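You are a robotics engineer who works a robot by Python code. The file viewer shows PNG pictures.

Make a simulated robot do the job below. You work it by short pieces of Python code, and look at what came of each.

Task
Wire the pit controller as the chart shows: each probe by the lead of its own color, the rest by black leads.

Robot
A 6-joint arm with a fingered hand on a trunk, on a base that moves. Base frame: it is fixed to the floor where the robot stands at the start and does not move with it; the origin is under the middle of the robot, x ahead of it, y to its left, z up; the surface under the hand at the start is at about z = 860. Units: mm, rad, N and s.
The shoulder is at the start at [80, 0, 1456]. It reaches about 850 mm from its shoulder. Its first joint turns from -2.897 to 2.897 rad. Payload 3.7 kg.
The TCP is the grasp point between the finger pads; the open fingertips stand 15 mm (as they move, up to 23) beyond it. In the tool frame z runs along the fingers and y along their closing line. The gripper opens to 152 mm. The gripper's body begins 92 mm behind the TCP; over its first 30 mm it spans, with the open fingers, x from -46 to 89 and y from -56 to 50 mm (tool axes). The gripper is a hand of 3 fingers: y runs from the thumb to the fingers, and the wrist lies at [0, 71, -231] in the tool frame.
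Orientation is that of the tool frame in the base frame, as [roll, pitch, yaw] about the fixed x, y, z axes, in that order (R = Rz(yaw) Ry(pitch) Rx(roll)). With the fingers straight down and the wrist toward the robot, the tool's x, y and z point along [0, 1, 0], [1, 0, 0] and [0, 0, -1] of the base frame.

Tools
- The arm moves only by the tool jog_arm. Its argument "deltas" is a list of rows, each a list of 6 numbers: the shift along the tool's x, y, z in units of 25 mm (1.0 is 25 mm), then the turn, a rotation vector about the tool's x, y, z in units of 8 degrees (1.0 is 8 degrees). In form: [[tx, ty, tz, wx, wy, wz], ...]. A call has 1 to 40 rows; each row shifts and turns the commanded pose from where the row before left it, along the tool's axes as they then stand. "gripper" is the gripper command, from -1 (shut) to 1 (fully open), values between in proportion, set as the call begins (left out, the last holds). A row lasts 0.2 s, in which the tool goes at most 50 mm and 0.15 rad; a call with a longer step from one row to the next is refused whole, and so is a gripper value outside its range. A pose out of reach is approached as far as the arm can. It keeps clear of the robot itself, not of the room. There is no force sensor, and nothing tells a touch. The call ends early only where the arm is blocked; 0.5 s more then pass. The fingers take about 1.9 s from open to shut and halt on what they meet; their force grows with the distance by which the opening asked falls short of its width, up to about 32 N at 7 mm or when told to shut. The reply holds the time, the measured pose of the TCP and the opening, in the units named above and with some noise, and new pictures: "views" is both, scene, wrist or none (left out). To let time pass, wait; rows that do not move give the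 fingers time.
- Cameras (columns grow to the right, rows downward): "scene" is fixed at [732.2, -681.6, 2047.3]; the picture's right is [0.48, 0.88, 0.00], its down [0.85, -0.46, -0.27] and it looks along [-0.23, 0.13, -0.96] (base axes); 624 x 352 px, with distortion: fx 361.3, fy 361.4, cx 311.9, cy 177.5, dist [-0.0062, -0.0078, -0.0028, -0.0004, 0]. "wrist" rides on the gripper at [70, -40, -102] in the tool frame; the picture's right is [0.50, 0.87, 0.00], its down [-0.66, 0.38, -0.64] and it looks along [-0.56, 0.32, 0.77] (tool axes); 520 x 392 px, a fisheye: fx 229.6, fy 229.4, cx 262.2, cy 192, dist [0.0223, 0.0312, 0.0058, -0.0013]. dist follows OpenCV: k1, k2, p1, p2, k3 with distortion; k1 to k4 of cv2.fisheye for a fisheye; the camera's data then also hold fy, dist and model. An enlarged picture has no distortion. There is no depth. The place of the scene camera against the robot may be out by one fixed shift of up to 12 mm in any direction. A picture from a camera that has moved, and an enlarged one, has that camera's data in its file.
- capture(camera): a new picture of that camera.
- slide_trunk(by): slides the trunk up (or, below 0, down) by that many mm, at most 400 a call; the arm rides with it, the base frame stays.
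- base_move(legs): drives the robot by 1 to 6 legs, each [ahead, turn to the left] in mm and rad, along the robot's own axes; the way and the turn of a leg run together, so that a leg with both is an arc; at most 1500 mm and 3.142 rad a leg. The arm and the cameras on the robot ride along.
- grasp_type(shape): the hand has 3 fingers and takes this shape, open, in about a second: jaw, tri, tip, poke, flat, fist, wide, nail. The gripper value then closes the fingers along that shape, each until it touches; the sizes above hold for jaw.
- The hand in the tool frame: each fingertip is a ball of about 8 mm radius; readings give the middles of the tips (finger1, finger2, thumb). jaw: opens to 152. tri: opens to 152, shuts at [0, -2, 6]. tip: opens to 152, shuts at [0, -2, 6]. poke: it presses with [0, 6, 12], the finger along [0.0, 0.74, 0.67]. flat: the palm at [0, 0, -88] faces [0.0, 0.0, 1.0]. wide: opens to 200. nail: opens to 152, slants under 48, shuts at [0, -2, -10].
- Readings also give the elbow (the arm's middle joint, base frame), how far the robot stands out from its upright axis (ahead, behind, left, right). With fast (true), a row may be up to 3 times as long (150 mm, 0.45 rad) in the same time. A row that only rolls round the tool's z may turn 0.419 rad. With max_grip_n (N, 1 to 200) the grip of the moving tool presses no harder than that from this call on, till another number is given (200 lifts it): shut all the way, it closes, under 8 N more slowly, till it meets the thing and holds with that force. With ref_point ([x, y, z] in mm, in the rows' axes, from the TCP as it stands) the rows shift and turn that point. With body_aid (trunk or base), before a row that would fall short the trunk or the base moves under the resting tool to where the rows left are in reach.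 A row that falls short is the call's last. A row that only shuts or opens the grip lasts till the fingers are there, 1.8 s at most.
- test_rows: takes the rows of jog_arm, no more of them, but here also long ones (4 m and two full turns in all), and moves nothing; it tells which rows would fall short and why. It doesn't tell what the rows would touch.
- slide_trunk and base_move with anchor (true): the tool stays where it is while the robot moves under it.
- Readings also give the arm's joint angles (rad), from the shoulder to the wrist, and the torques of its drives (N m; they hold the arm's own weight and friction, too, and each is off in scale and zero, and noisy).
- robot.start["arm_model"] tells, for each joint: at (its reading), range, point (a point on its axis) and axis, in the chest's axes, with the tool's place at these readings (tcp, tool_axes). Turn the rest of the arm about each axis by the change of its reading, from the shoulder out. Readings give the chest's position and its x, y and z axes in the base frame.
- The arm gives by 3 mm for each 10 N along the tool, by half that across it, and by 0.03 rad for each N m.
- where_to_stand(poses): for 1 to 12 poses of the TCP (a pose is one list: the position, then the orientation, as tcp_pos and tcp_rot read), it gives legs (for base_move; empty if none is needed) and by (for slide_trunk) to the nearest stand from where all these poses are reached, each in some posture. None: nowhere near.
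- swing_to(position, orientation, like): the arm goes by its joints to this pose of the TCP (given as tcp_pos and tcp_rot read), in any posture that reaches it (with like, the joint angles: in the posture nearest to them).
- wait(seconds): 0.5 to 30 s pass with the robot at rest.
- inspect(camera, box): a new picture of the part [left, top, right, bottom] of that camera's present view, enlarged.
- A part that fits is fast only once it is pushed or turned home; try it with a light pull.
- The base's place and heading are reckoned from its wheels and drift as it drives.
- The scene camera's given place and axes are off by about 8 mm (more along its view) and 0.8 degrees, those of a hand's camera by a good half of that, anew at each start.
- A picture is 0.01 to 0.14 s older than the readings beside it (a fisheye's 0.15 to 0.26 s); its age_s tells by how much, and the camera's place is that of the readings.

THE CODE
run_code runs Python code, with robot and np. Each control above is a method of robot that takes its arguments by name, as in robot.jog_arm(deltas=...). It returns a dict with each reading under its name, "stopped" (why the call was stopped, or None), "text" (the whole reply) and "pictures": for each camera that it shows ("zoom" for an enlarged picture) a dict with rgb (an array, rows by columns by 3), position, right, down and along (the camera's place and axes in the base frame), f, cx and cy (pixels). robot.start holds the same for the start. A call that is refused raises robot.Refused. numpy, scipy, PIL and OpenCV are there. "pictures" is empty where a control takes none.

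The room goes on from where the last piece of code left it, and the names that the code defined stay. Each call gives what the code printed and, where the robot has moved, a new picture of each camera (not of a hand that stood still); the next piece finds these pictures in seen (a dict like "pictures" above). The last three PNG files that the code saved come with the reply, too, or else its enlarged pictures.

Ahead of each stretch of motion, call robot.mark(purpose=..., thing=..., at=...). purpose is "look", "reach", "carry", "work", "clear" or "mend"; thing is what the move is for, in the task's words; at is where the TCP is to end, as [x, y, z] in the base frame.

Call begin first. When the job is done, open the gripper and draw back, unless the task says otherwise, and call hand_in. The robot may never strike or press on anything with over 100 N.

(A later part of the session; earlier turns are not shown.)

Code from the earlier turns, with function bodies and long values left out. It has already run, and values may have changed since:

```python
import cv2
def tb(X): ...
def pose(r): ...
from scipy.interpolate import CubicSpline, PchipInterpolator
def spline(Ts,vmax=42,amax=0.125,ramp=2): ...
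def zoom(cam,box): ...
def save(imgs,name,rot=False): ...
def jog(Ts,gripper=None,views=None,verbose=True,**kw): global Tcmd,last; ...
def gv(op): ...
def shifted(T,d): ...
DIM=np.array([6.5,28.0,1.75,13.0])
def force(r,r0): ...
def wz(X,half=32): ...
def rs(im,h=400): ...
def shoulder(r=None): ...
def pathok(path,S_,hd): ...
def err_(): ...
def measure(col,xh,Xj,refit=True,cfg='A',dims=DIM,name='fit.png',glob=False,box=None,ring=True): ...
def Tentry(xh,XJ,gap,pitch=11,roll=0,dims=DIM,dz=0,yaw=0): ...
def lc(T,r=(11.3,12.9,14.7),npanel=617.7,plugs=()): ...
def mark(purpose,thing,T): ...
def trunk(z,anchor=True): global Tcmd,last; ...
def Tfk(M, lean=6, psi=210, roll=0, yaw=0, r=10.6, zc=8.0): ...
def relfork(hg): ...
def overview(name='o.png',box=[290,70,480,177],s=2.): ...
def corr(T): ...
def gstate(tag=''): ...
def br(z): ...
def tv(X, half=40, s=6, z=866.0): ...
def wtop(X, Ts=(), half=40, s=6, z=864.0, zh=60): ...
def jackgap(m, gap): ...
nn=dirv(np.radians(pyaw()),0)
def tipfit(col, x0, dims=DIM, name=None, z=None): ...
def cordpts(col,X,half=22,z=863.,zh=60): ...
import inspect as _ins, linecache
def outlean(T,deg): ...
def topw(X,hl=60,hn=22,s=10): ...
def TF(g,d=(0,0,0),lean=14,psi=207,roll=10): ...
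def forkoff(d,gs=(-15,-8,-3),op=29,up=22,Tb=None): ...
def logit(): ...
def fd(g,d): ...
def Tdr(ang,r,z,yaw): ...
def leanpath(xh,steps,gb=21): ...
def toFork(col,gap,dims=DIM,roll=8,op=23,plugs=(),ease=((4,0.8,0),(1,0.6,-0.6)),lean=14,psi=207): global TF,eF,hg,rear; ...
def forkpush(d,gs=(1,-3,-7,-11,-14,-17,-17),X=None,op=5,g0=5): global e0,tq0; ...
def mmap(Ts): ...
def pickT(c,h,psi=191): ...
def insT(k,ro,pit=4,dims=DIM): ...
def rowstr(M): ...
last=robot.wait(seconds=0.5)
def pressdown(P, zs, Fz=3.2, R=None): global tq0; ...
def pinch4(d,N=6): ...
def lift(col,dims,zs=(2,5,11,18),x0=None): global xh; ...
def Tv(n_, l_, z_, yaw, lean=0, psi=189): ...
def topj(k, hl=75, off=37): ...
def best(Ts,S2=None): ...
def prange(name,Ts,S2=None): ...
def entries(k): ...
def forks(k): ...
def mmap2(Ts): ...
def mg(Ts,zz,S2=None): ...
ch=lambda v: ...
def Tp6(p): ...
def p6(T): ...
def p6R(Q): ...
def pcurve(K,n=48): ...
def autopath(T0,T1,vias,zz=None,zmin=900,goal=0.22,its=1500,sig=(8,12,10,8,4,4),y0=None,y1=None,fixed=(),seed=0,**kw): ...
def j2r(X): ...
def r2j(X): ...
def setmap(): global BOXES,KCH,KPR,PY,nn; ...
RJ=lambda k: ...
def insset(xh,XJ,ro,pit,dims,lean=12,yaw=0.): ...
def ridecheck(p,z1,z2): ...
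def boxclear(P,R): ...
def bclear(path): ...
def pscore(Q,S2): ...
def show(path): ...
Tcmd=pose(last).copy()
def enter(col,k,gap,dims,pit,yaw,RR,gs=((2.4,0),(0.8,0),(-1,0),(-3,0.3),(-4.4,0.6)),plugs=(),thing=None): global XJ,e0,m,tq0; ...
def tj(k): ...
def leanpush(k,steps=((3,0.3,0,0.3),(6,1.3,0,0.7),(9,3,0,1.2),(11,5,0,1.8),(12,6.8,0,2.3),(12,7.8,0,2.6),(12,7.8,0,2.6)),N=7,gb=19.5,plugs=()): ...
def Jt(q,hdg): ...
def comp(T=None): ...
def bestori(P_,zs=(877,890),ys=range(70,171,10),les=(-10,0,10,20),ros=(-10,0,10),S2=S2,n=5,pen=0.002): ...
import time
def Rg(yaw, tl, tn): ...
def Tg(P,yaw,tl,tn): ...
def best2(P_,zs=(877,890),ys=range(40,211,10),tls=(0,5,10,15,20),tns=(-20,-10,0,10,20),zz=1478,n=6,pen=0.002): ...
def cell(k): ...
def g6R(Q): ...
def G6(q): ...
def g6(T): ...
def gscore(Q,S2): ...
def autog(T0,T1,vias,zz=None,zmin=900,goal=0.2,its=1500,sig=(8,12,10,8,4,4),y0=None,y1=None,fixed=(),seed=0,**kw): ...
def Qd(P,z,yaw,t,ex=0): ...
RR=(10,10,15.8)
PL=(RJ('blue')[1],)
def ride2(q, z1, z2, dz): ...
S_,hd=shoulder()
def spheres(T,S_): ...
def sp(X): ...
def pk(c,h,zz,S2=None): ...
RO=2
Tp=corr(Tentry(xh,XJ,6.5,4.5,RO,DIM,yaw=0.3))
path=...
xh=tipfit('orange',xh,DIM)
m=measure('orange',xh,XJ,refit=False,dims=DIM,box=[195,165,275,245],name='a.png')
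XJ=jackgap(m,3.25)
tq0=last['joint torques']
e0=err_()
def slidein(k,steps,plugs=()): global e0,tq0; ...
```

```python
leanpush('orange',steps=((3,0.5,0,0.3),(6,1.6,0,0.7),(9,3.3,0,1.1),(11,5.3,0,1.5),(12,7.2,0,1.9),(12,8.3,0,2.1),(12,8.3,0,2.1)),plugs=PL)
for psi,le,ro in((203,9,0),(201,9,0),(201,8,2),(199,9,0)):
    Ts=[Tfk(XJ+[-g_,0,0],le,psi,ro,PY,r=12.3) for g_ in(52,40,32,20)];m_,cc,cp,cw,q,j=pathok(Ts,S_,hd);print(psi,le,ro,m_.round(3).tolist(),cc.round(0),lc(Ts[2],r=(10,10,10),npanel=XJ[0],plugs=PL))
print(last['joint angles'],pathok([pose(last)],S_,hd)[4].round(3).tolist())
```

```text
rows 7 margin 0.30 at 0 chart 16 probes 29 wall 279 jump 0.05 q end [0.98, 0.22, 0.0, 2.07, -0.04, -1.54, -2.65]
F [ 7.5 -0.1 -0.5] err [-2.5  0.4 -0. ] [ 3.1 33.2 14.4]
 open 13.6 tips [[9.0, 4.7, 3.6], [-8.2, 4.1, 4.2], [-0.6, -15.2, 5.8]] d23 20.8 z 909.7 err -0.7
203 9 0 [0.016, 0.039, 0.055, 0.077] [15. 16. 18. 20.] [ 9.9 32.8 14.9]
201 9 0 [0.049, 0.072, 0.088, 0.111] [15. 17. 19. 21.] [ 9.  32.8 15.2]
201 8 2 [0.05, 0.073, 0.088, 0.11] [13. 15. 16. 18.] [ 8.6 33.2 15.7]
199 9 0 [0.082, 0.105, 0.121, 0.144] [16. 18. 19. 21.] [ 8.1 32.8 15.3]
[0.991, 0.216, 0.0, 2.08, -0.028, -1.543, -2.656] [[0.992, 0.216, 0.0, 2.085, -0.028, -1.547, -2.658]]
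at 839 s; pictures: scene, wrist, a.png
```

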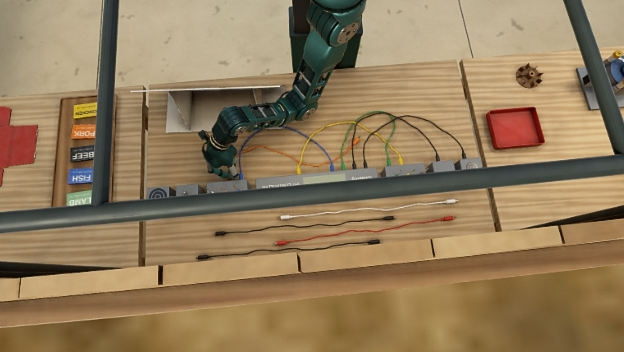

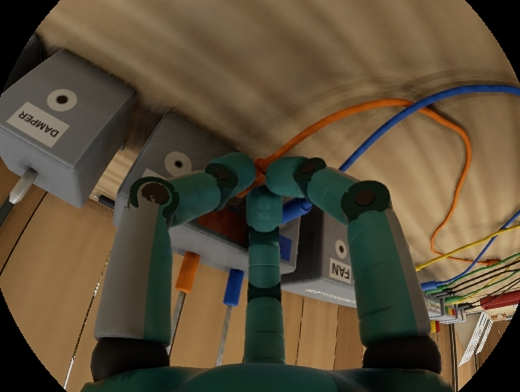

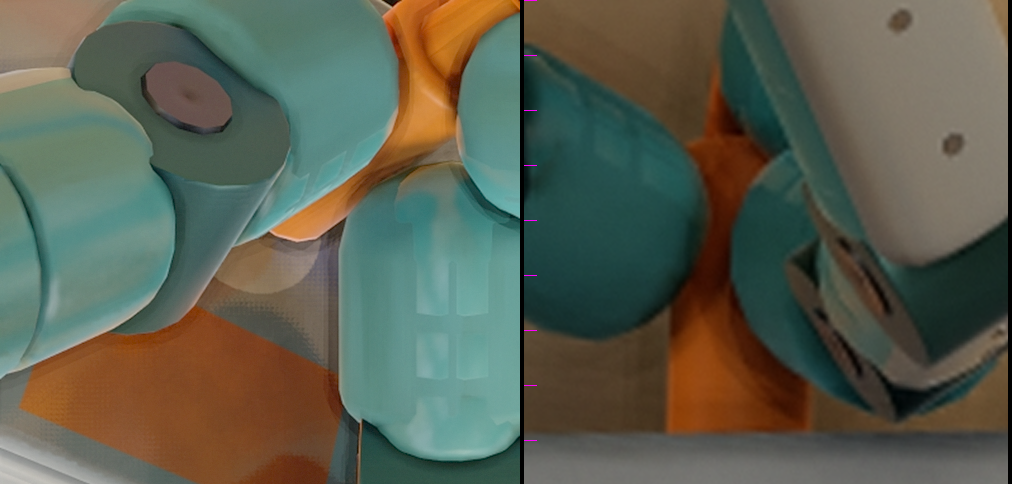

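```python
toFork('orange',6.4,roll=0,op=23,plugs=PL,ease=((1.5,0.3,-0.3),(0.5,0.3,-0.8)),lean=9,psi=201.5)
save([tj('orange')],'b.png');print((comp()*100).round(0))
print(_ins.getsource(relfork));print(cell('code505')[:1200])
```

```text
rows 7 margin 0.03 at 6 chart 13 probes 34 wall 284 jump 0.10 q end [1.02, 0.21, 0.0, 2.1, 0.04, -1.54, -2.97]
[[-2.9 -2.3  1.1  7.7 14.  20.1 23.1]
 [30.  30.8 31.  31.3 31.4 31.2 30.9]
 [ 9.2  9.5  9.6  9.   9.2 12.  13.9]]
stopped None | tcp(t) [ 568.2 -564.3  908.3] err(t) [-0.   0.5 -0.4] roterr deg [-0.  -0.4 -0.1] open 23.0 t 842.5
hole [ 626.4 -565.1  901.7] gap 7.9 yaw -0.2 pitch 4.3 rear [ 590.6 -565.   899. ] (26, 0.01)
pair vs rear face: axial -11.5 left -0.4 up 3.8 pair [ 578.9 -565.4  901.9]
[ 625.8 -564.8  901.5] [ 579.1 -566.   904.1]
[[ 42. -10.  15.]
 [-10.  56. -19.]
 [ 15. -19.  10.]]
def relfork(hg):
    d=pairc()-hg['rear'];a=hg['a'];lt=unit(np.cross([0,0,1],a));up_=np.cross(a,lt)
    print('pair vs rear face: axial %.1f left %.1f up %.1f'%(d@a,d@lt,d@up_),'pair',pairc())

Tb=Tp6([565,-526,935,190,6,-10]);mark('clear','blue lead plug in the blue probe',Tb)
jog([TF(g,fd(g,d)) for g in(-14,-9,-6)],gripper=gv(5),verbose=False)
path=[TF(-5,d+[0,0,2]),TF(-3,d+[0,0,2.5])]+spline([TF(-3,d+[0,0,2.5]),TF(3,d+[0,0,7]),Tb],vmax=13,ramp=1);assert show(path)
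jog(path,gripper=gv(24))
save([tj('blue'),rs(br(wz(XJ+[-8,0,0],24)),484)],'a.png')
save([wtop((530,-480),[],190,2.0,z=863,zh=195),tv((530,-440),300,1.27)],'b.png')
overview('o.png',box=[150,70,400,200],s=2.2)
at 843 s; pictures: scene, wrist, a.png, b.png
```

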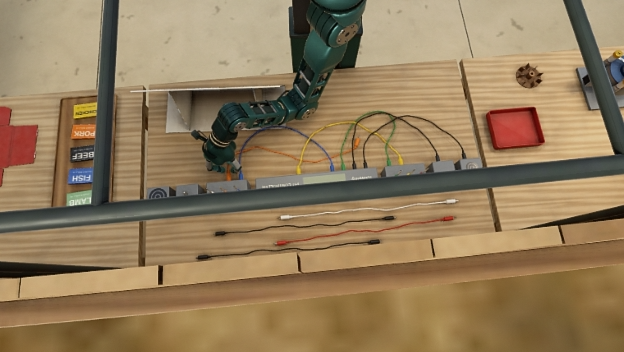

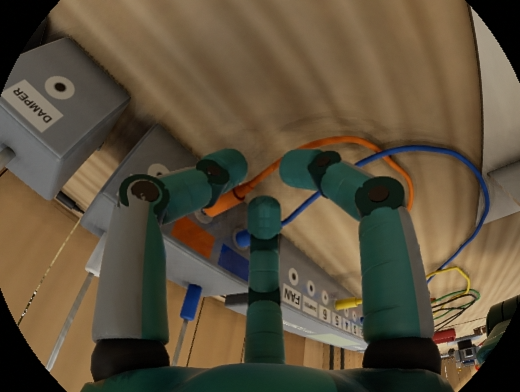

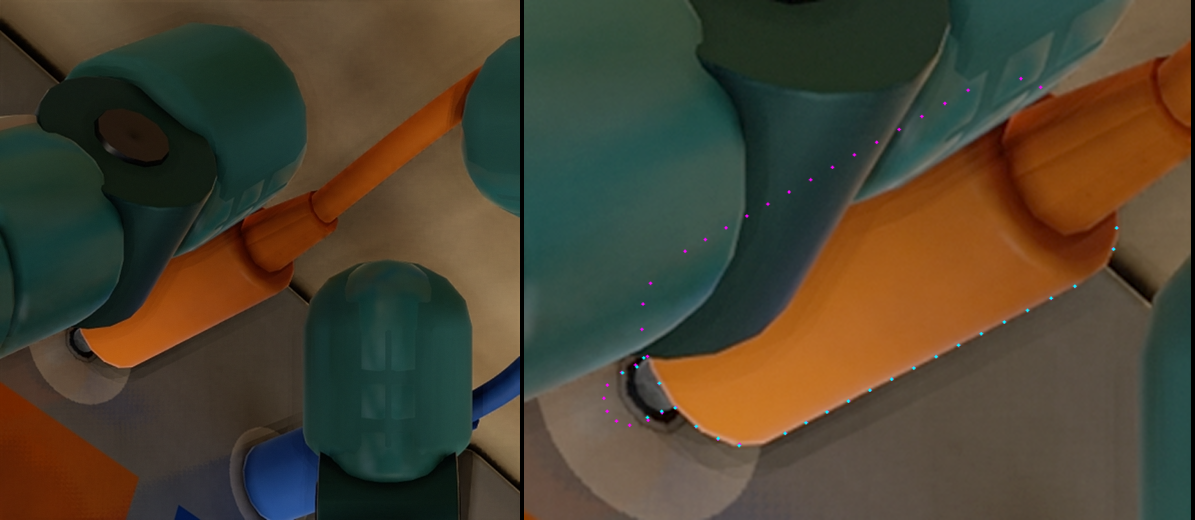

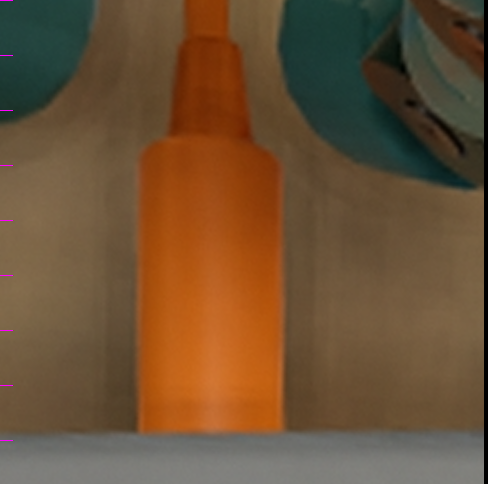

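```python
d=np.array([0,0.3,-4.3])
forkpush(d,(1,-3,-7,-11,-15,-18,-19,-19),g0=4)
save([tj('orange')],'a.png')
```

```text
[[9.0, 4.6, 5.3], [-8.5, 5.0, 5.7], [0.5, -10.7, 6.0]] 843.6
rows 8 margin 0.05 at 0 chart 15 probes 25 wall 275 jump 0.01 q end [0.95, 0.25, 0.0, 2.04, -0.01, -1.53, -2.92]
F [19.5 -2.2 -2.5] err [-9.1  2.2 -1.3] tips [ 579.2 -565.6  899. ] [ 592.1 -565.   903.2] [[8.9, 5.2, 6.3], [-5.6, 3.5, 3.7], [0.6, -11.8, 7.0]] 845.9
at 846 s; pictures: scene, wrist, a.png
```

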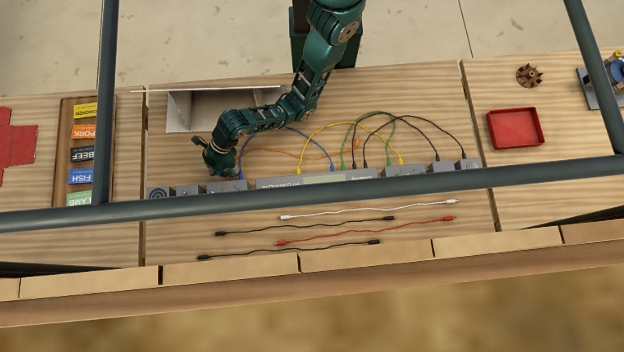

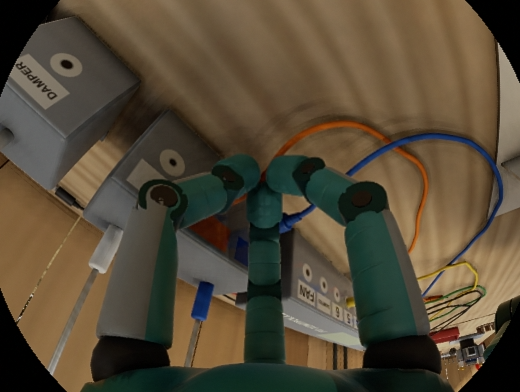

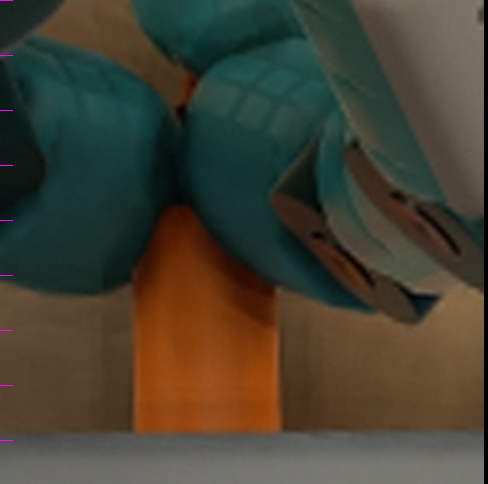

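```python
Tb=G6([562,-562,936,188,5,-3]);mark('clear','orange lead plug in the orange probe',Tb)
jog([TF(g,fd(g,d)) for g in(-14,-9,-6)],gripper=gv(5),verbose=False)
path=[TF(-5,d+[0,0,2]),TF(-3,d+[0,0,2.5])]+spline([TF(-3,d+[0,0,2.5]),TF(3,d+[0,0,7]),Tb],vmax=13,ramp=1);assert show(path)
jog(path,gripper=gv(24))
save([tj('orange'),rs(br(wz(XJ+[-8,0,0],24)),484)],'a.png')
save([tv((520,-350),260,1.9)],'b.png')
overview('o.png',box=[200,90,400,202],s=2.)
```

```text
rows 6 margin 0.04 at 2 chart 15 probes 38 wall 289 jump 0.12 q end [0.92, 0.26, 0.0, 2.17, -0.26, -1.69, -2.78]
stopped None | tcp(t) [ 561.5 -561.5  935.3] err(t) [-0.5  0.5 -0.7] roterr deg [ 0.1 -0.2 -0.3] open 24.7 t 848.7
at 849 s; pictures: scene, wrist, a.png, b.png, o.png
```

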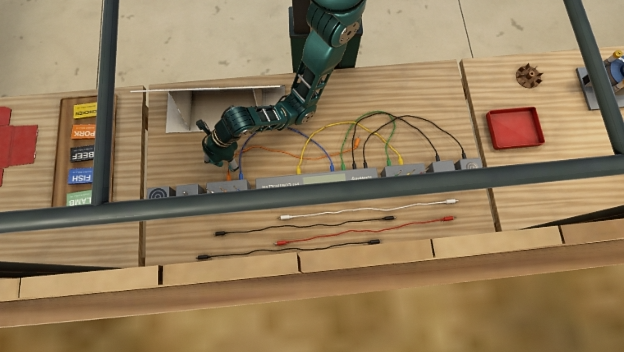

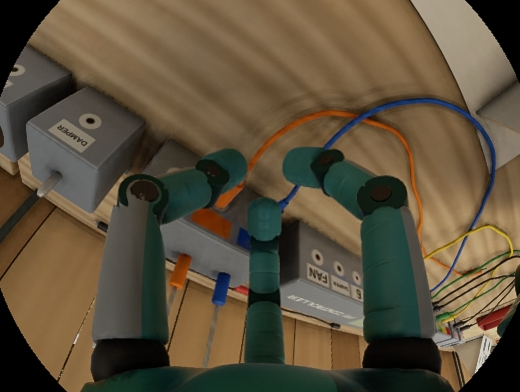

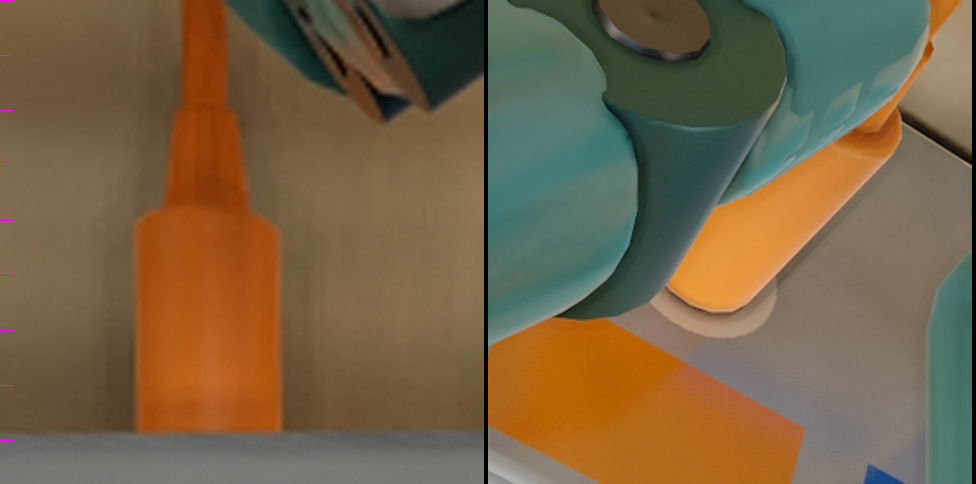

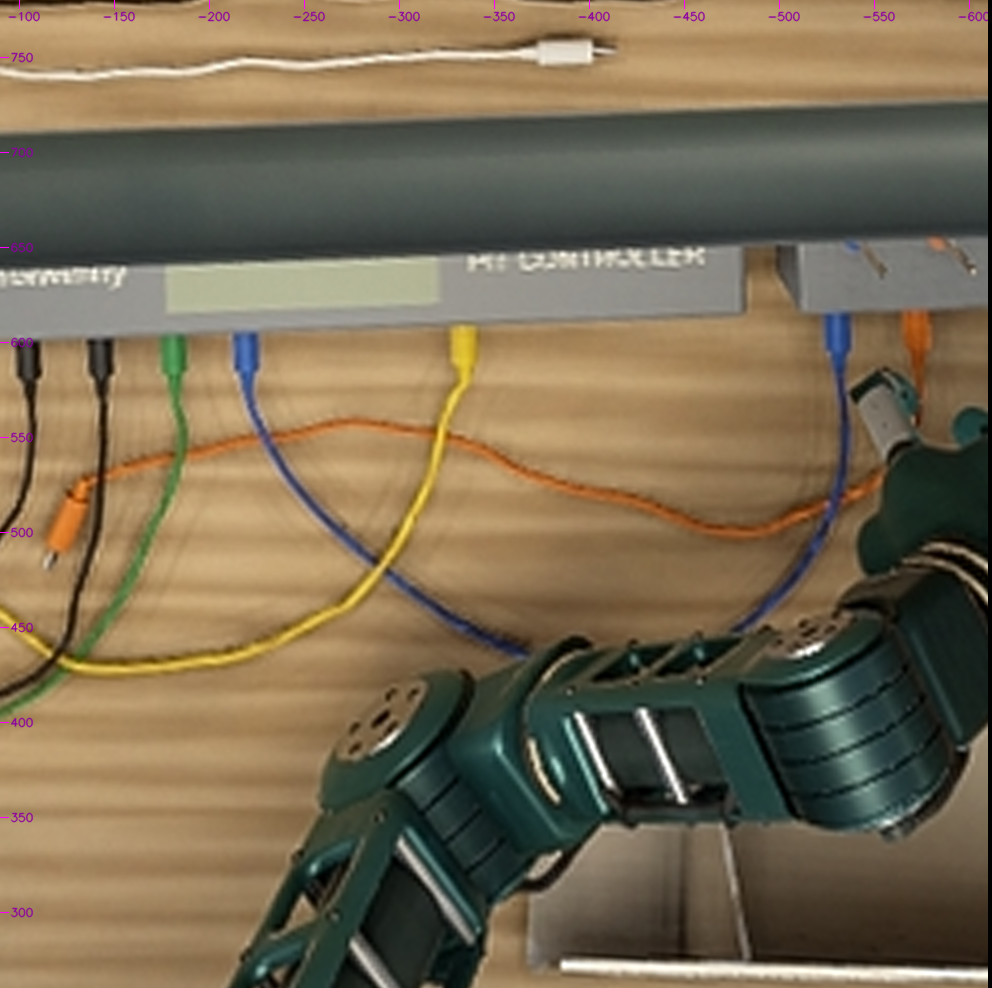

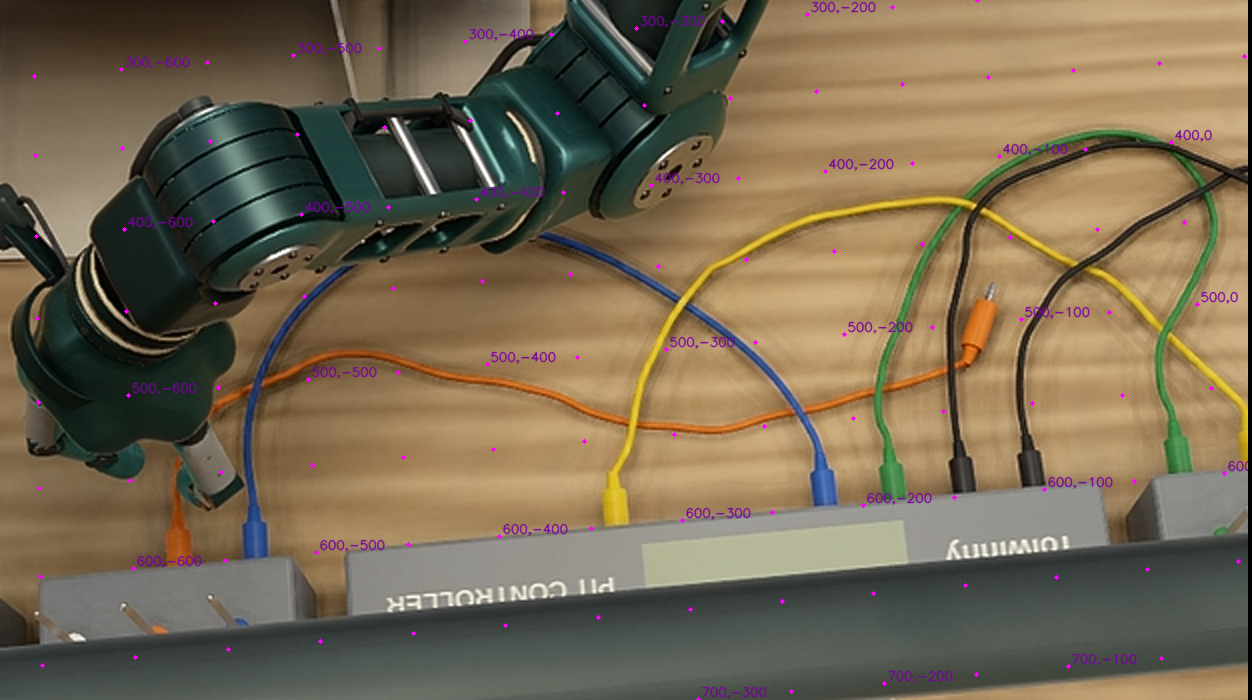

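```python
ZS=np.arange(1478,1290,-22.);print(ZS,RJ('j6'),RJ('j5'))
for P_ in((535,-358),(555,-420),(560,-490),(520,-490)):
    print(P_,' '.join('%d:%s'%(y,''.join(ch(mg([G6([*P_,877,y,0,0])],zz)) for zz in ZS)) for y in(150,90,30,-30,-90)))
for c in((545,-370),(530,-380),(520,-400),(545,-410)):
    print('pick',c,' '.join('%d:%s'%(h,''.join(ch(mg(pickT(c,h),zz)) for zz in ZS)) for h in(130,110,90,70,10,0)))
X6=RJ('j6')
for ro in(15,10,5,0,-5):
    Ts=insset(xh,X6,ro,4.5,DIM);print('ins',ro,''.join(ch(mg(Ts,zz)) for zz in ZS),[lc(T,r=RR,npanel=X6[0],plugs=(RJ('j5')[1],)).round(1).tolist() for T in Ts[1:]])
for psi,le,ro in((207,12,8),(207,12,0),(205,10,5)):
    Ts=[Tfk(X6+[-g_,0,0],le,psi,ro,PY) for g_ in(52,32)];print('fork',psi,le,ro,''.join(ch(mg(Ts,zz)) for zz in ZS))
for P_ in((530,-420,980),(560,-400,1000),(600,-380,1020)):
    print('turn',P_);[print('   ',zz,''.join(ch(mg([G6([*P_,y,0,0])],zz)) for y in range(-80,191,15))) for zz in(1478,1440,1400,1350,1307)]
```

```text
[1478. 1456. 1434. 1412. 1390. 1368. 1346. 1324. 1302.] [ 625.4 -372.2  900.3] [ 625.4 -335.1  900.3]
(535, -358) 150:32110.... 90:......... 30:......... -30:.0....... -90:000000000
(555, -420) 150:4322110.. 90:......... 30:......... -30:......... -90:.....0121
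(560, -490) 150:444322110 90:......... 30:......... -30:......... -90:......011
(520, -490) 150:233332210 90:......... 30:......... -30:......... -90:.........
pick (545, -370) 130:......... 110:.....0... 90:......000 70:....00000 10:55432210. 0:654322100
pick (530, -380) 130:......... 110:......... 90:......... 70:......... 10:54432110. 0:55432210.
pick (520, -400) 130:......... 110:......... 90:......... 70:......... 10:33332110. 0:44432210.
pick (545, -410) 130:......... 110:......... 90:......... 70:........0 10:444332110 0:654432210
ins 15 44433210. [[1.6, 30.6, 12.3], [6.0, 29.7, 12.3]]
ins 10 65432210. [[0.9, 31.5, 11.6], [5.6, 30.5, 11.7]]
ins 5 55432210. [[0.1, 32.4, 10.7], [5.1, 29.6, 10.8]]
ins 0 55432210. [[-1.2, 32.1, 9.5], [4.4, 28.8, 9.7]]
ins -5 65432210. [[-2.5, 31.3, 8.0], [3.6, 28.0, 8.2]]
fork 207 12 8 33332110.
fork 207 12 0 5433210..
fork 205 10 5 44332110.
turn (530, -420, 980)
    1478 1..............0233
    1440 ................122
    1400 .................11
    1350 ...................
    1307 ...................
turn (560, -400, 1000)
    1478 31..............123
    1440 10...............12
    1400 ..................1
    1350 ...................
    1307 ...................
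turn (600, -380, 1020)
    1478 310..............12
    1440 10...............01
    1400 0..................
    1350 ...................
    1307 ...................
at 849 s; pictures: none, as the robot has not moved
```

```python
q=g6(Tcmd);print(q)
for z2 in(1410,1430,1450): print(z2,'ride',ride2(q,z2,1307,z2-1307),'anchored',ride2(q,z2,1307,0))
for zz in(1400,1420,1440):
    print(zz,[round(float(gscore([qq],np.r_[S_[:2],zz])[0]),2) for qq in([535,-353,877,188,0,0],[550,-410,877,185,0,0],[563,-474,877,180,0,0],[550,-353,877,170,0,0],[550,-430,877,165,0,0],[500,-470,877,150,0,0],[470,-480,877,150,0,0],[470,-480,877,170,0,0])])
for qq in([555,-500,935,188,3,-3],[550,-460,930,188,3,0],[545,-420,925,188,2,0]): print(qq,[round(float(ride2(np.array(qq,float),1425,1307,dz)),2) for dz in(0,118)])
im=tv((520,-400),130,3.8,z=863);save([im],'a.png')
```

```text
[ 562. -562.  936.  188.    5.   -3.]
1410 ride -0.08135337626718299 anchored 0.05931791644699942
1430 ride -0.13619666980065298 anchored -0.049790173649665447
1450 ride -0.1648615967108751 anchored -0.10754878423379093
1400 [0.38, 0.42, 0.16, 0.27, 0.29, 0.36, 0.28, 0.1]
1420 [0.45, 0.42, 0.16, 0.31, 0.29, 0.39, 0.24, 0.06]
1440 [0.52, 0.42, 0.16, 0.31, 0.29, 0.39, 0.21, 0.02]
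[555, -500, 935, 188, 3, -3] [0.21, 0.21]
[550, -460, 930, 188, 3, 0] [0.14, 0.14]
[545, -420, 925, 188, 2, 0] [0.07, 0.07]
at 849 s; pictures: a.png
```

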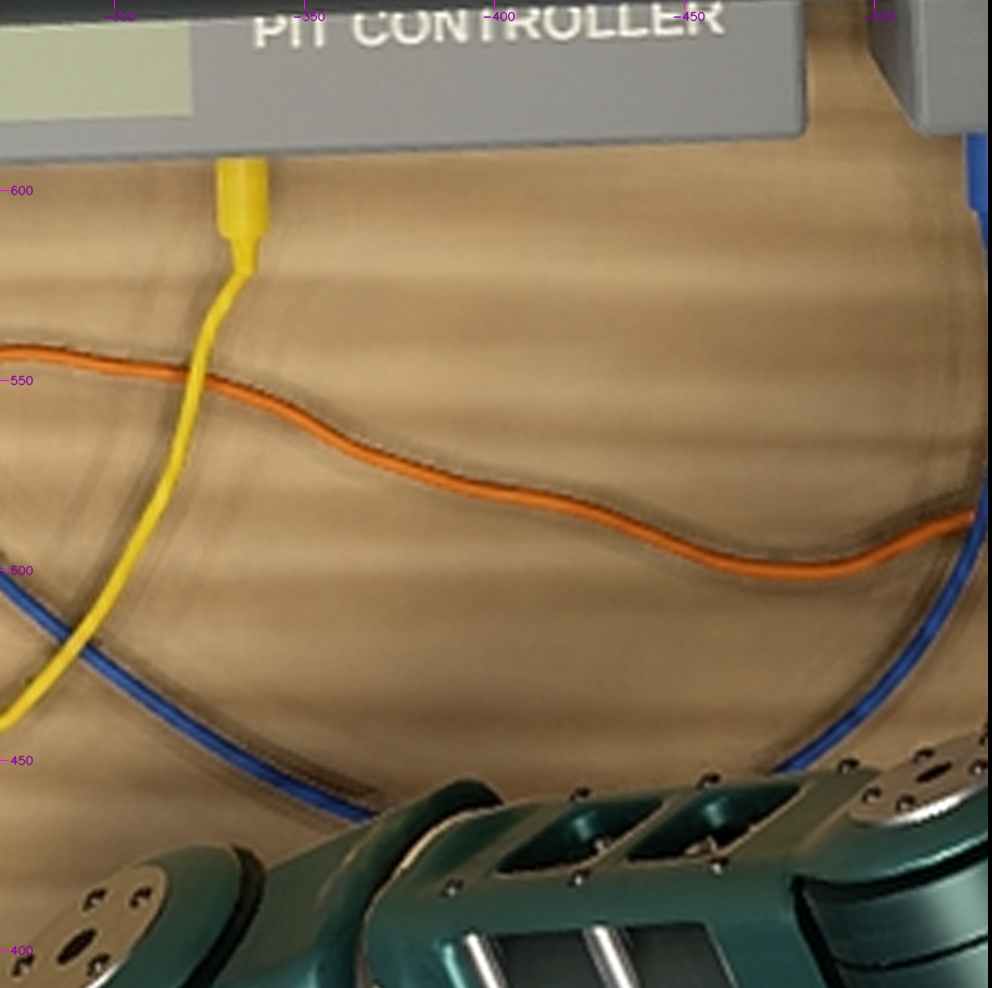

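```python
Pc=j2r([541,-351,863])[:2]-[2,0];print(Pc)
mark('reach','orange lead cord',G6([*Pc,877,186,0,0]))
path=spline([Tcmd,G6([555,-495,935,187,3,-3])],vmax=26,ramp=1);assert show(path);jog(path,gripper=gv(10))
trunk(1408,anchor=True);S_,hd=shoulder();print(err_())
path=spline([Tcmd,G6([545,-410,922,186,1,-1]),G6([Pc[0],Pc[1]-6,900,186,0,0]),G6([Pc[0],Pc[1]-3,891,186,0,0])],vmax=28,ramp=1);assert show(path)
jog(path,gripper=-1,max_grip_n=10)
P,hc=cordpts('orange',Pc,half=30)
save([wtop(Pc,[(G6([*Pc,877,186,0,0]),6.7)],70,4,z=863,zh=120),tv(r2j([*Pc,863]),70,4,z=863)],'a.png')
```

```text
[ 538.2 -351.2]
rows 4 margin 0.21 at 3 chart 25 probes 55 wall 302 jump 0.06 q end [0.77, 0.14, 0.0, 2.35, -0.4, -1.8, -2.73]
stopped None | tcp(t) [ 555.7 -492.8  933.2] err(t) [ 0.7  2.2 -1.8] roterr deg [ 0.1 -0.6 -0.1] open 8.6 t 850.0
trunk [ 350.8 -216.6 1405.9] stopped None tool moved [-0.  -0.4 -0.4]
[ 0.6  1.7 -2.2]
rows 7 margin 0.32 at 4 chart 20 probes 69 wall 305 jump 0.10 q end [0.31, -0.3, -0.0, 2.2, -0.61, -1.55, -2.13]
stopped None | tcp(t) [ 541.  -351.5  889.1] err(t) [ 2.8  2.7 -1.9] roterr deg [-0.2 -0.2 -0. ] open 0.0 t 854.0
cord at [ 533.1 -348.9] dir 65 4918
at 854 s; pictures: scene, wrist, a.png
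```

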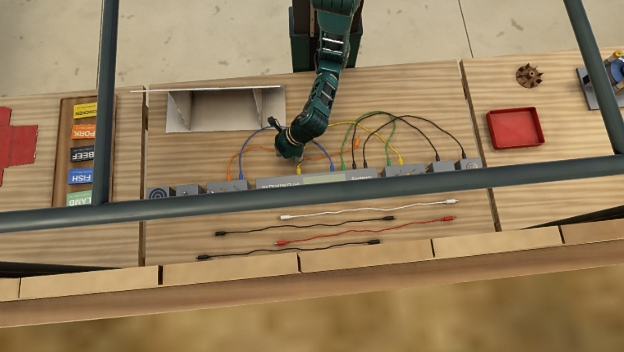

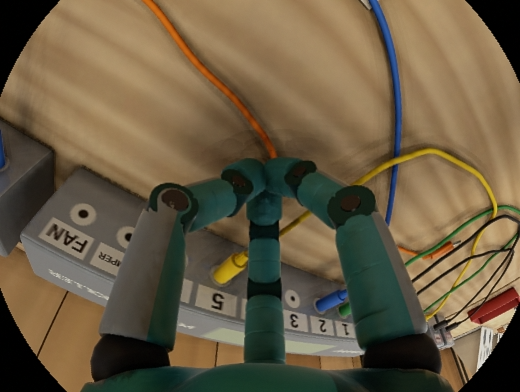

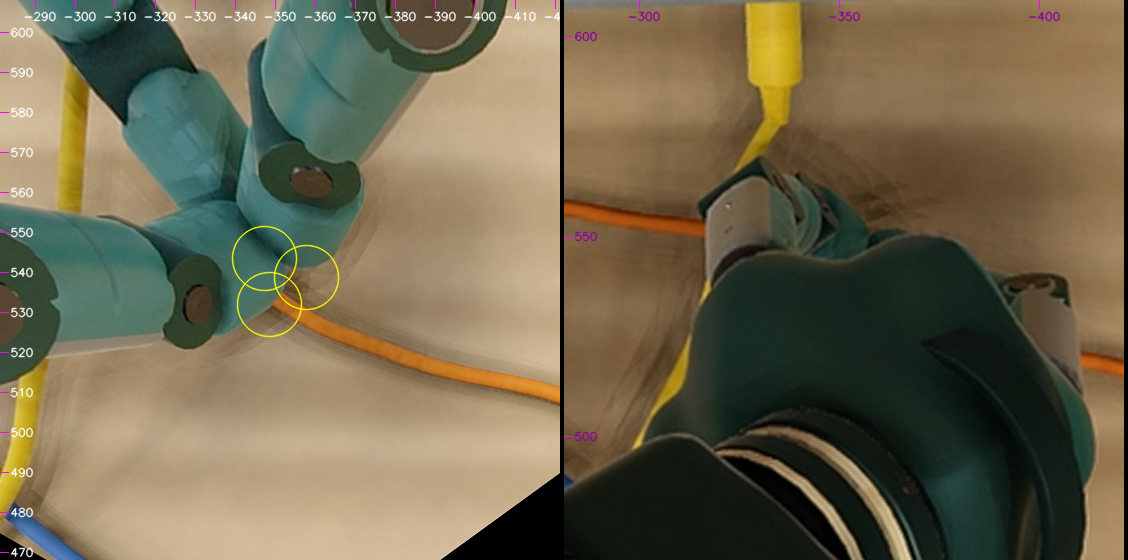

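```python
mark('work','orange lead cord',G6([558,-474,877,186,0,0]))
pressdown(np.array([535.3,-350.3]),(883,879.5,877.8,876.4,875))
q0=g6(Tcmd);z0=q0[2];dq=q0[:2]-[535.3,-350.3]
K=np.array([q0,[546+dq[0],-400+dq[1],z0,188,0,0],[558+dq[0],-475+dq[1],z0,188,0,0]])
Q,L=pcurve(K,20);Ts=[G6(q) for q in Q];Ts[0]=Tcmd.copy()
path=spline(Ts,vmax=13,ramp=1);assert show(path);print(bclear(path).min())
jog(path,gripper=-1);print(force(last,tq0))
save([tv((510,-350),200,2.4,z=863)],'a.png')
```

```text
z 879.5 [ 534.4 -351.   879.9] [ 0.2 -0.4 -1.7]
z 877.8 [ 534.2 -351.6  878.5] [-1.   0.6 -0.6]
z 876.4 [ 534.2 -351.5  878.2] [-0.5 -0.4 -3.1]
z 875.0 [ 536.1 -351.5  878.4] [-1.6  0.2 -4.6]
rows 11 margin 0.41 at 0 chart 32 probes 61 wall 298 jump 0.06 q end [0.73, -0.06, -0.0, 1.94, -0.42, -1.31, -2.49]
12.59173411567724
stopped None | tcp(t) [ 556.9 -476.   876.8] err(t) [ 1.7  1.7 -0.1] roterr deg [-0.1 -0.5 -0.1] open 0.0 t 859.1
[ 0.8 -4.  -5.3]
at 859 s; pictures: scene, wrist, a.png
```

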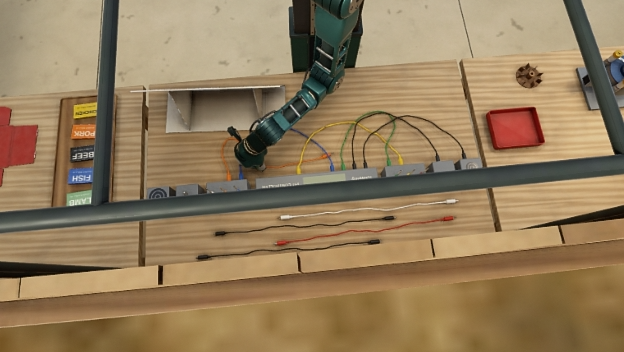

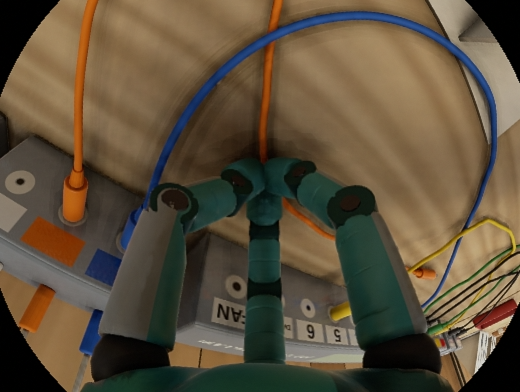

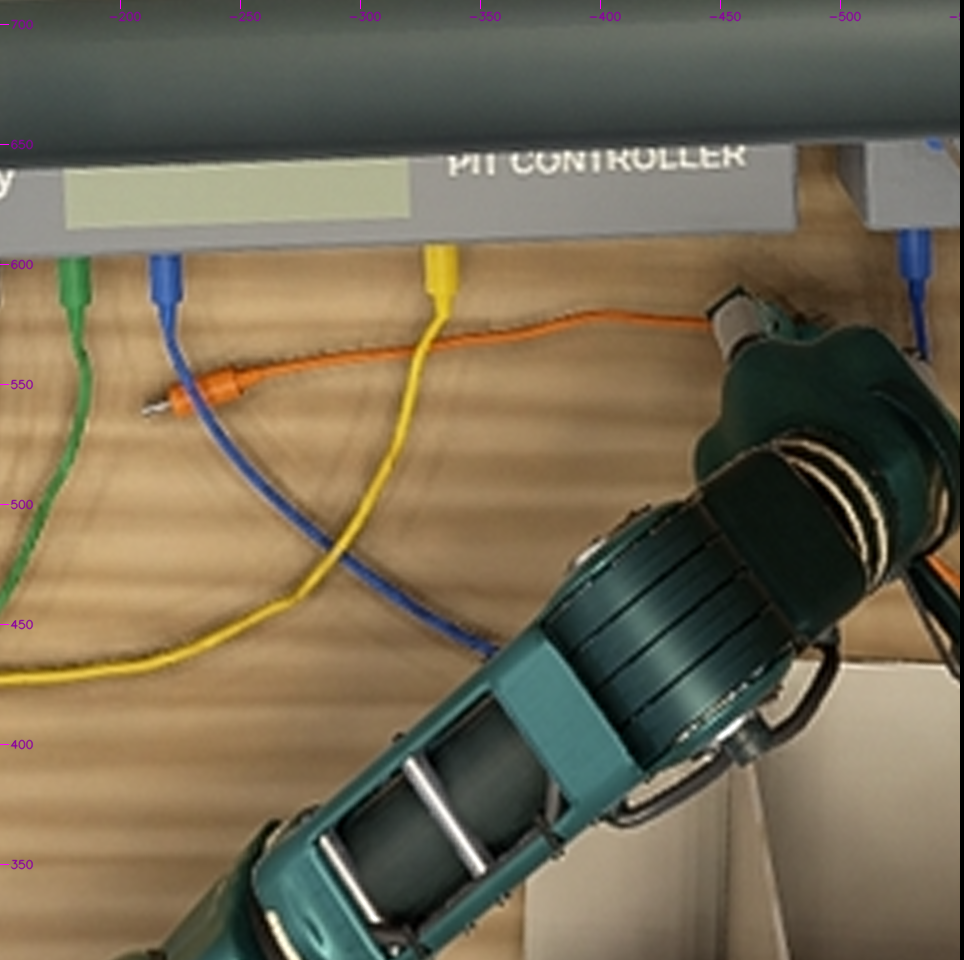

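```python
Pc=np.array([563.,-366.])
mark('reach','orange lead cord',G6([*Pc,877,186,0,0]))
T1=shifted(Tcmd,(0,0,8));path=[T1]+spline([T1,G6([556,-455,897,187,0,0]),G6([560,-385,895,188,0,0]),G6([561,-370,891,188,0,0])],vmax=26,ramp=1);assert show(path);print(bclear(path).min())
jog(path)
P,hc=cordpts('orange',Pc,half=30)
save([wtop(Pc,[(G6([*Pc,877,186,0,0]),6.7)],70,4,z=863,zh=120),tv(r2j([*Pc,863]),70,4,z=863)],'a.png')
save([tv((510,-440),230,2.1,z=863)],'b.png')
```

```text
rows 7 margin 0.43 at 5 chart 31 probes 61 wall 292 jump 0.09 q end [0.35, -0.22, -0.0, 2.14, -0.59, -1.53, -2.2]
6.770419305236942
stopped None | tcp(t) [ 561.8 -369.4  890.8] err(t) [ 0.8  0.6 -0.2] roterr deg [-0.3 -0.1 -0.2] open 0.0 t 861.0
cord at [ 570.1 -371.5] dir 53 3020
at 861 s; pictures: scene, wrist, a.png, b.png
```

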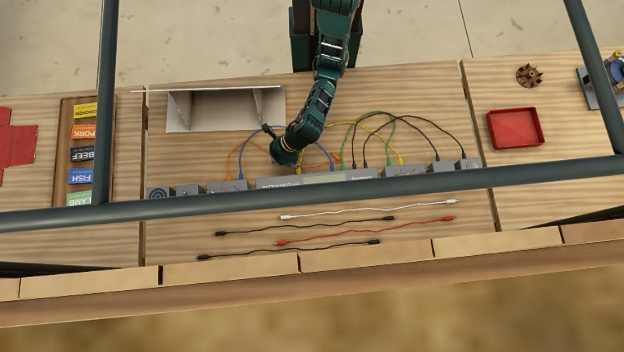

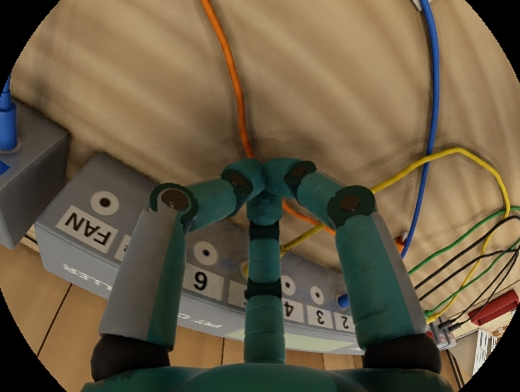

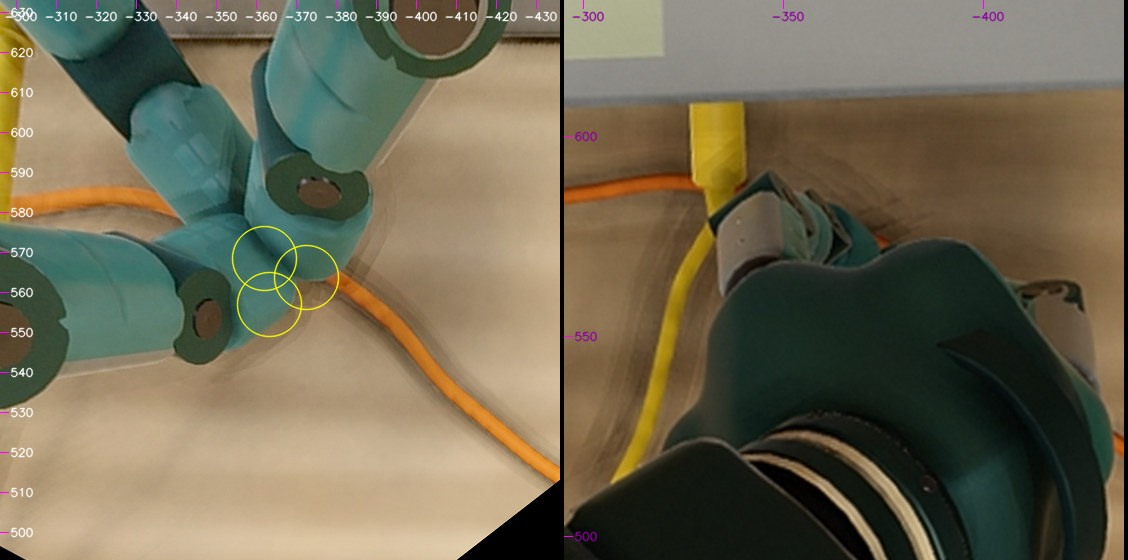

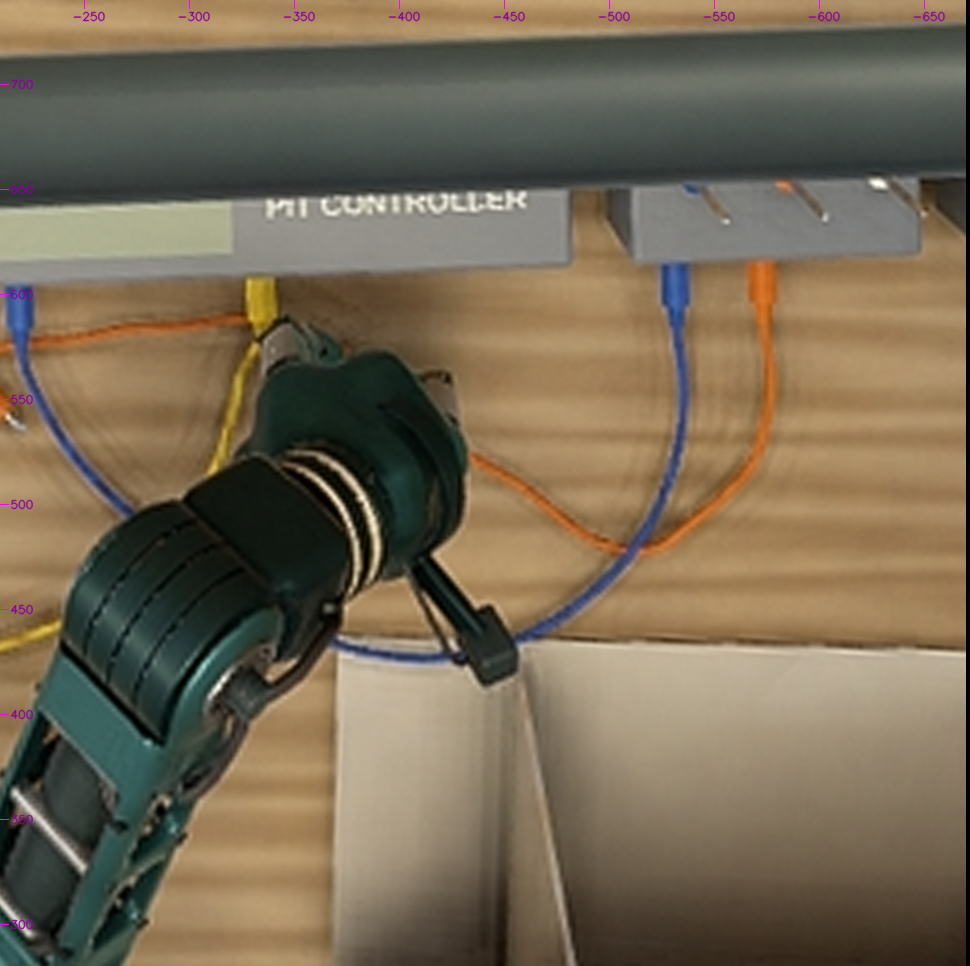

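```python
save([tv((520,-250),150,3.2,z=863)],'b.png')
```

```text
at 861 s; pictures: b.png
```

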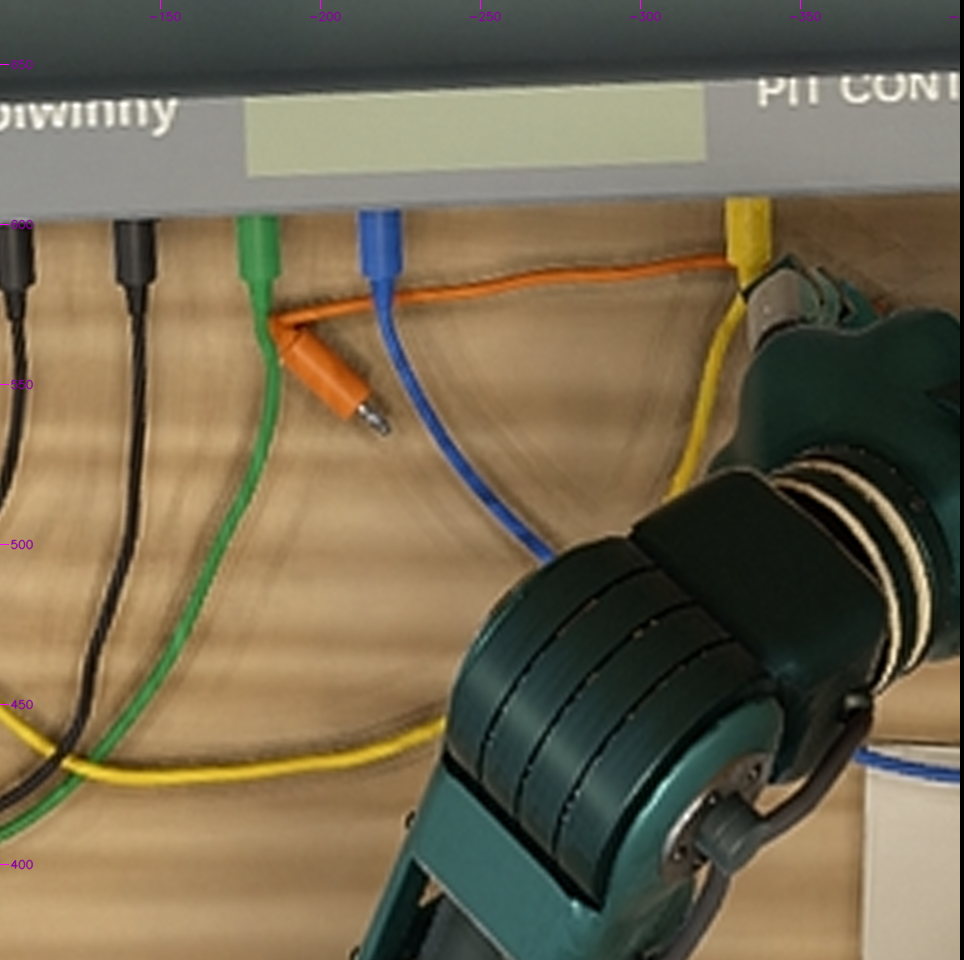

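```python
from scipy.optimize import minimize
NS=20;DS=np.r_[23.5,24.5,25.3,[26.]*17,38.]
def nodes(th,R0): return np.r_[[R0],R0+np.cumsum(DS[:,None]*np.c_[np.cos(th),np.sin(th)],0)]
class Cord:
    def __init__(s,pts,hplug,R0=(585.,-565.),fr=650e-9,mp=600.,rho=0.6):
        pts=np.array(pts,float);u=np.r_[0,np.cumsum(np.linalg.norm(np.diff(pts,axis=0),axis=1))];f=PchipInterpolator(u,pts);uu=np.linspace(0,u[-1],400);P=f(uu);a=np.r_[0,np.cumsum(np.linalg.norm(np.diff(P,axis=0),axis=1))]
        s.len=a[-1];ss=np.r_[0,np.cumsum(DS[:-1])];ss*=a[-1]/ss[-1];Q=np.c_[np.interp(ss,a,P[:,0]),np.interp(ss,a,P[:,1])];d=np.diff(Q,axis=0)
        s.th=np.unwrap(np.r_[np.arctan2(d[:,1],d[:,0]),np.radians(hplug)]);s.R0=np.array(R0);s.fr=fr;s.mp=mp;s.rho=rho;s.free=False
        s.w=np.r_[0,0,0,0,5,30,65,[26.]*10,45,15,0,0]
    def X(s): return nodes(s.th,s.R0)
    def step(s,clamp=None,lim=2e-9):
        X0=s.X();a0=X0[-1]-X0[-2];a0/=38;l0=np.array([-a0[1],a0[0]]);eps=0.05
        def f(th):
            X=nodes(th,s.R0);G=np.zeros_like(X);g=np.zeros(len(th));dt=np.diff(th[:-1]);E=0.5*(dt**2).sum()/26;g[:-2]-=dt/26;g[1:-1]+=dt/26
            D=X-X0;r=np.sqrt((D[:-1]**2).sum(1)+eps**2);E+=s.fr*(s.w*r).sum()+lim*(D**2).sum();G[:-1]+=s.fr*(s.w/r)[:,None]*D[:-1];G+=2*lim*D
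            for t_,m_ in((0.3,0.5*s.mp+45),(0.95,0.5*s.mp)):
                d=D[-2]*(1-t_)+D[-1]*t_;da,dl=d@a0,d@l0;r=np.sqrt(da**2+(s.rho*dl)**2+eps**2);E+=s.fr*m_*r;gg=s.fr*m_*(da*a0+s.rho**2*dl*l0)/r;G[-2]+=gg*(1-t_);G[-1]+=gg*t_
            k=2e-3
            v=np.maximum(X[:,0]-620,0);E+=0.5*k*(v**2).sum();G[:,0]+=k*v
            v=np.maximum(X[:4,1]+535,0);E+=0.5*k*(v**2).sum();G[:4,1]+=k*v
            v=np.maximum(s.nmin-X[:,0],0) if hasattr(s,'nmin') else 0*X[:,0];E+=0.5*k*(v**2).sum();G[:,0]-=k*v
            if clamp is not None:
                i,t_,P,ang=clamp;d=X[i]*(1-t_)+X[i+1]*t_-P;E+=0.5*5e-3*d@d;G[i]+=5e-3*d*(1-t_);G[i+1]+=5e-3*d*t_
                if ang is not None: E+=0.5*0.5*(th[i]-ang)**2;g[i]+=0.5*(th[i]-ang)
            Gc=np.cumsum(G[::-1],0)[::-1][1:];g+=DS*(-Gc[:,0]*np.sin(th)+Gc[:,1]*np.cos(th));return E*1e3,g*1e3
        s.th=minimize(f,s.th,jac=True,method='BFGS',options=dict(maxiter=150,gtol=1e-4)).x;return np.abs(s.X()-X0).max()
    def drag(s,way,dyaw=0,ds=6):
        X=s.X()[:-1];way=np.array(way,float);d=np.diff(X,axis=0);t=np.clip(((way[0]-X[:-1])*d).sum(1)/(d*d).sum(1),0,1);C=X[:-1]+d*t[:,None];i=np.linalg.norm(C-way[0],axis=1).argmin();way[0]=C[i]
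        u=np.r_[0,np.cumsum(np.linalg.norm(np.diff(way,axis=0),axis=1))];f=PchipInterpolator(u,way);a0=s.th[i]
        for x in np.linspace(0,u[-1],int(u[-1]/ds)+2)[1:]: s.step((i,t[i],f(x),None if dyaw is None else a0+np.radians(dyaw)*x/u[-1]))
        return s.X()
    def release(s):
        for k in range(60):
            if s.step(None,lim=6e-7 if k<25 else 1e-7)<0.15: break
        return s.X()
def cplot(Xs,box=(380,640,-760,-100),sc=1.1):
    im=np.full((int((box[1]-box[0])*sc),int((box[3]-box[2])*sc),3),235,np.uint8);px=lambda P:np.c_[(box[3]-P[:,1])*sc,(box[1]-P[:,0])*sc].astype(np.int32)
    for P,c_ in((BLU,(60,90,220)),(YEL,(220,200,0)),(np.array([[625,-100],[625,-760]]),(90,90,90)),(np.array([[380,-370],[430,-370],[425,-760]]),(150,150,150))): cv2.polylines(im,[px(np.array(P,float))],False,c_,2,cv2.LINE_AA)
    for X,c_ in zip(Xs,[(160,160,160),(255,0,255),(240,110,0),(0,160,0),(0,170,170),(0,0,0)]):
        p=px(X);cv2.polylines(im,[p[:-1]],False,c_,2,cv2.LINE_AA)
        if len(X)==22: cv2.polylines(im,[p[-2:]],False,c_,6,cv2.LINE_AA)
    return im
BLU=np.array([[585,-524],[530,-524],[480,-508],[445,-475],[430,-440],[428,-390],[440,-340],[480,-295],[530,-245],[585,-222]]);YEL=np.array([[585,-335],[560,-322],[520,-313],[480,-295],[455,-270],[435,-200],[432,-130]])
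S0c=[(585,-565),(540,-562),(512,-525),(497,-480),(514,-420),(527,-370),(548,-322),(557,-275),(545,-210),(526,-135)]
OBS=np.array([(585,-565),(545,-566),(505,-553),(478,-520),(485,-480),(513,-435),(545,-398),(570,-371),(584,-330),(580,-260),(570,-186),(542,-213),(542,-213)])
t0=time.time();ims=[]
for fr,mp in((350e-9,600),(650e-9,600),(1000e-9,400),(200e-9,900)):
    C=Cord(S0c,155,fr=fr,mp=mp);Xa=C.X();Xb=C.drag([(534,-350),(545,-400),(557,-476)],dyaw=2);Xc=C.release();print(fr,mp,C.len,Xb[-2:].round(0).tolist(),Xc[-2:].round(0).tolist(),time.time()-t0)
    ims.append(cplot([Xa,Xb,Xc,OBS]))
save([np.vstack(ims[:2]),np.vstack(ims[2:])],'a.png')
```

```text
3.5e-07 600 499.15353950531187 [[531.0, -243.0], [522.0, -206.0]] [[547.0, -234.0], [520.0, -207.0]] 0.888643741607666
6.5e-07 600 499.15353950531187 [[526.0, -243.0], [518.0, -206.0]] [[535.0, -239.0], [516.0, -206.0]] 2.0236048698425293
1e-06 400 499.15353950531187 [[526.0, -243.0], [518.0, -206.0]] [[527.0, -242.0], [517.0, -205.0]] 2.7309818267822266
2e-07 900 499.15353950531187 [[533.0, -243.0], [523.0, -206.0]] [[550.0, -233.0], [522.0, -207.0]] 3.4517157077789307
at 861 s; pictures: a.png
```

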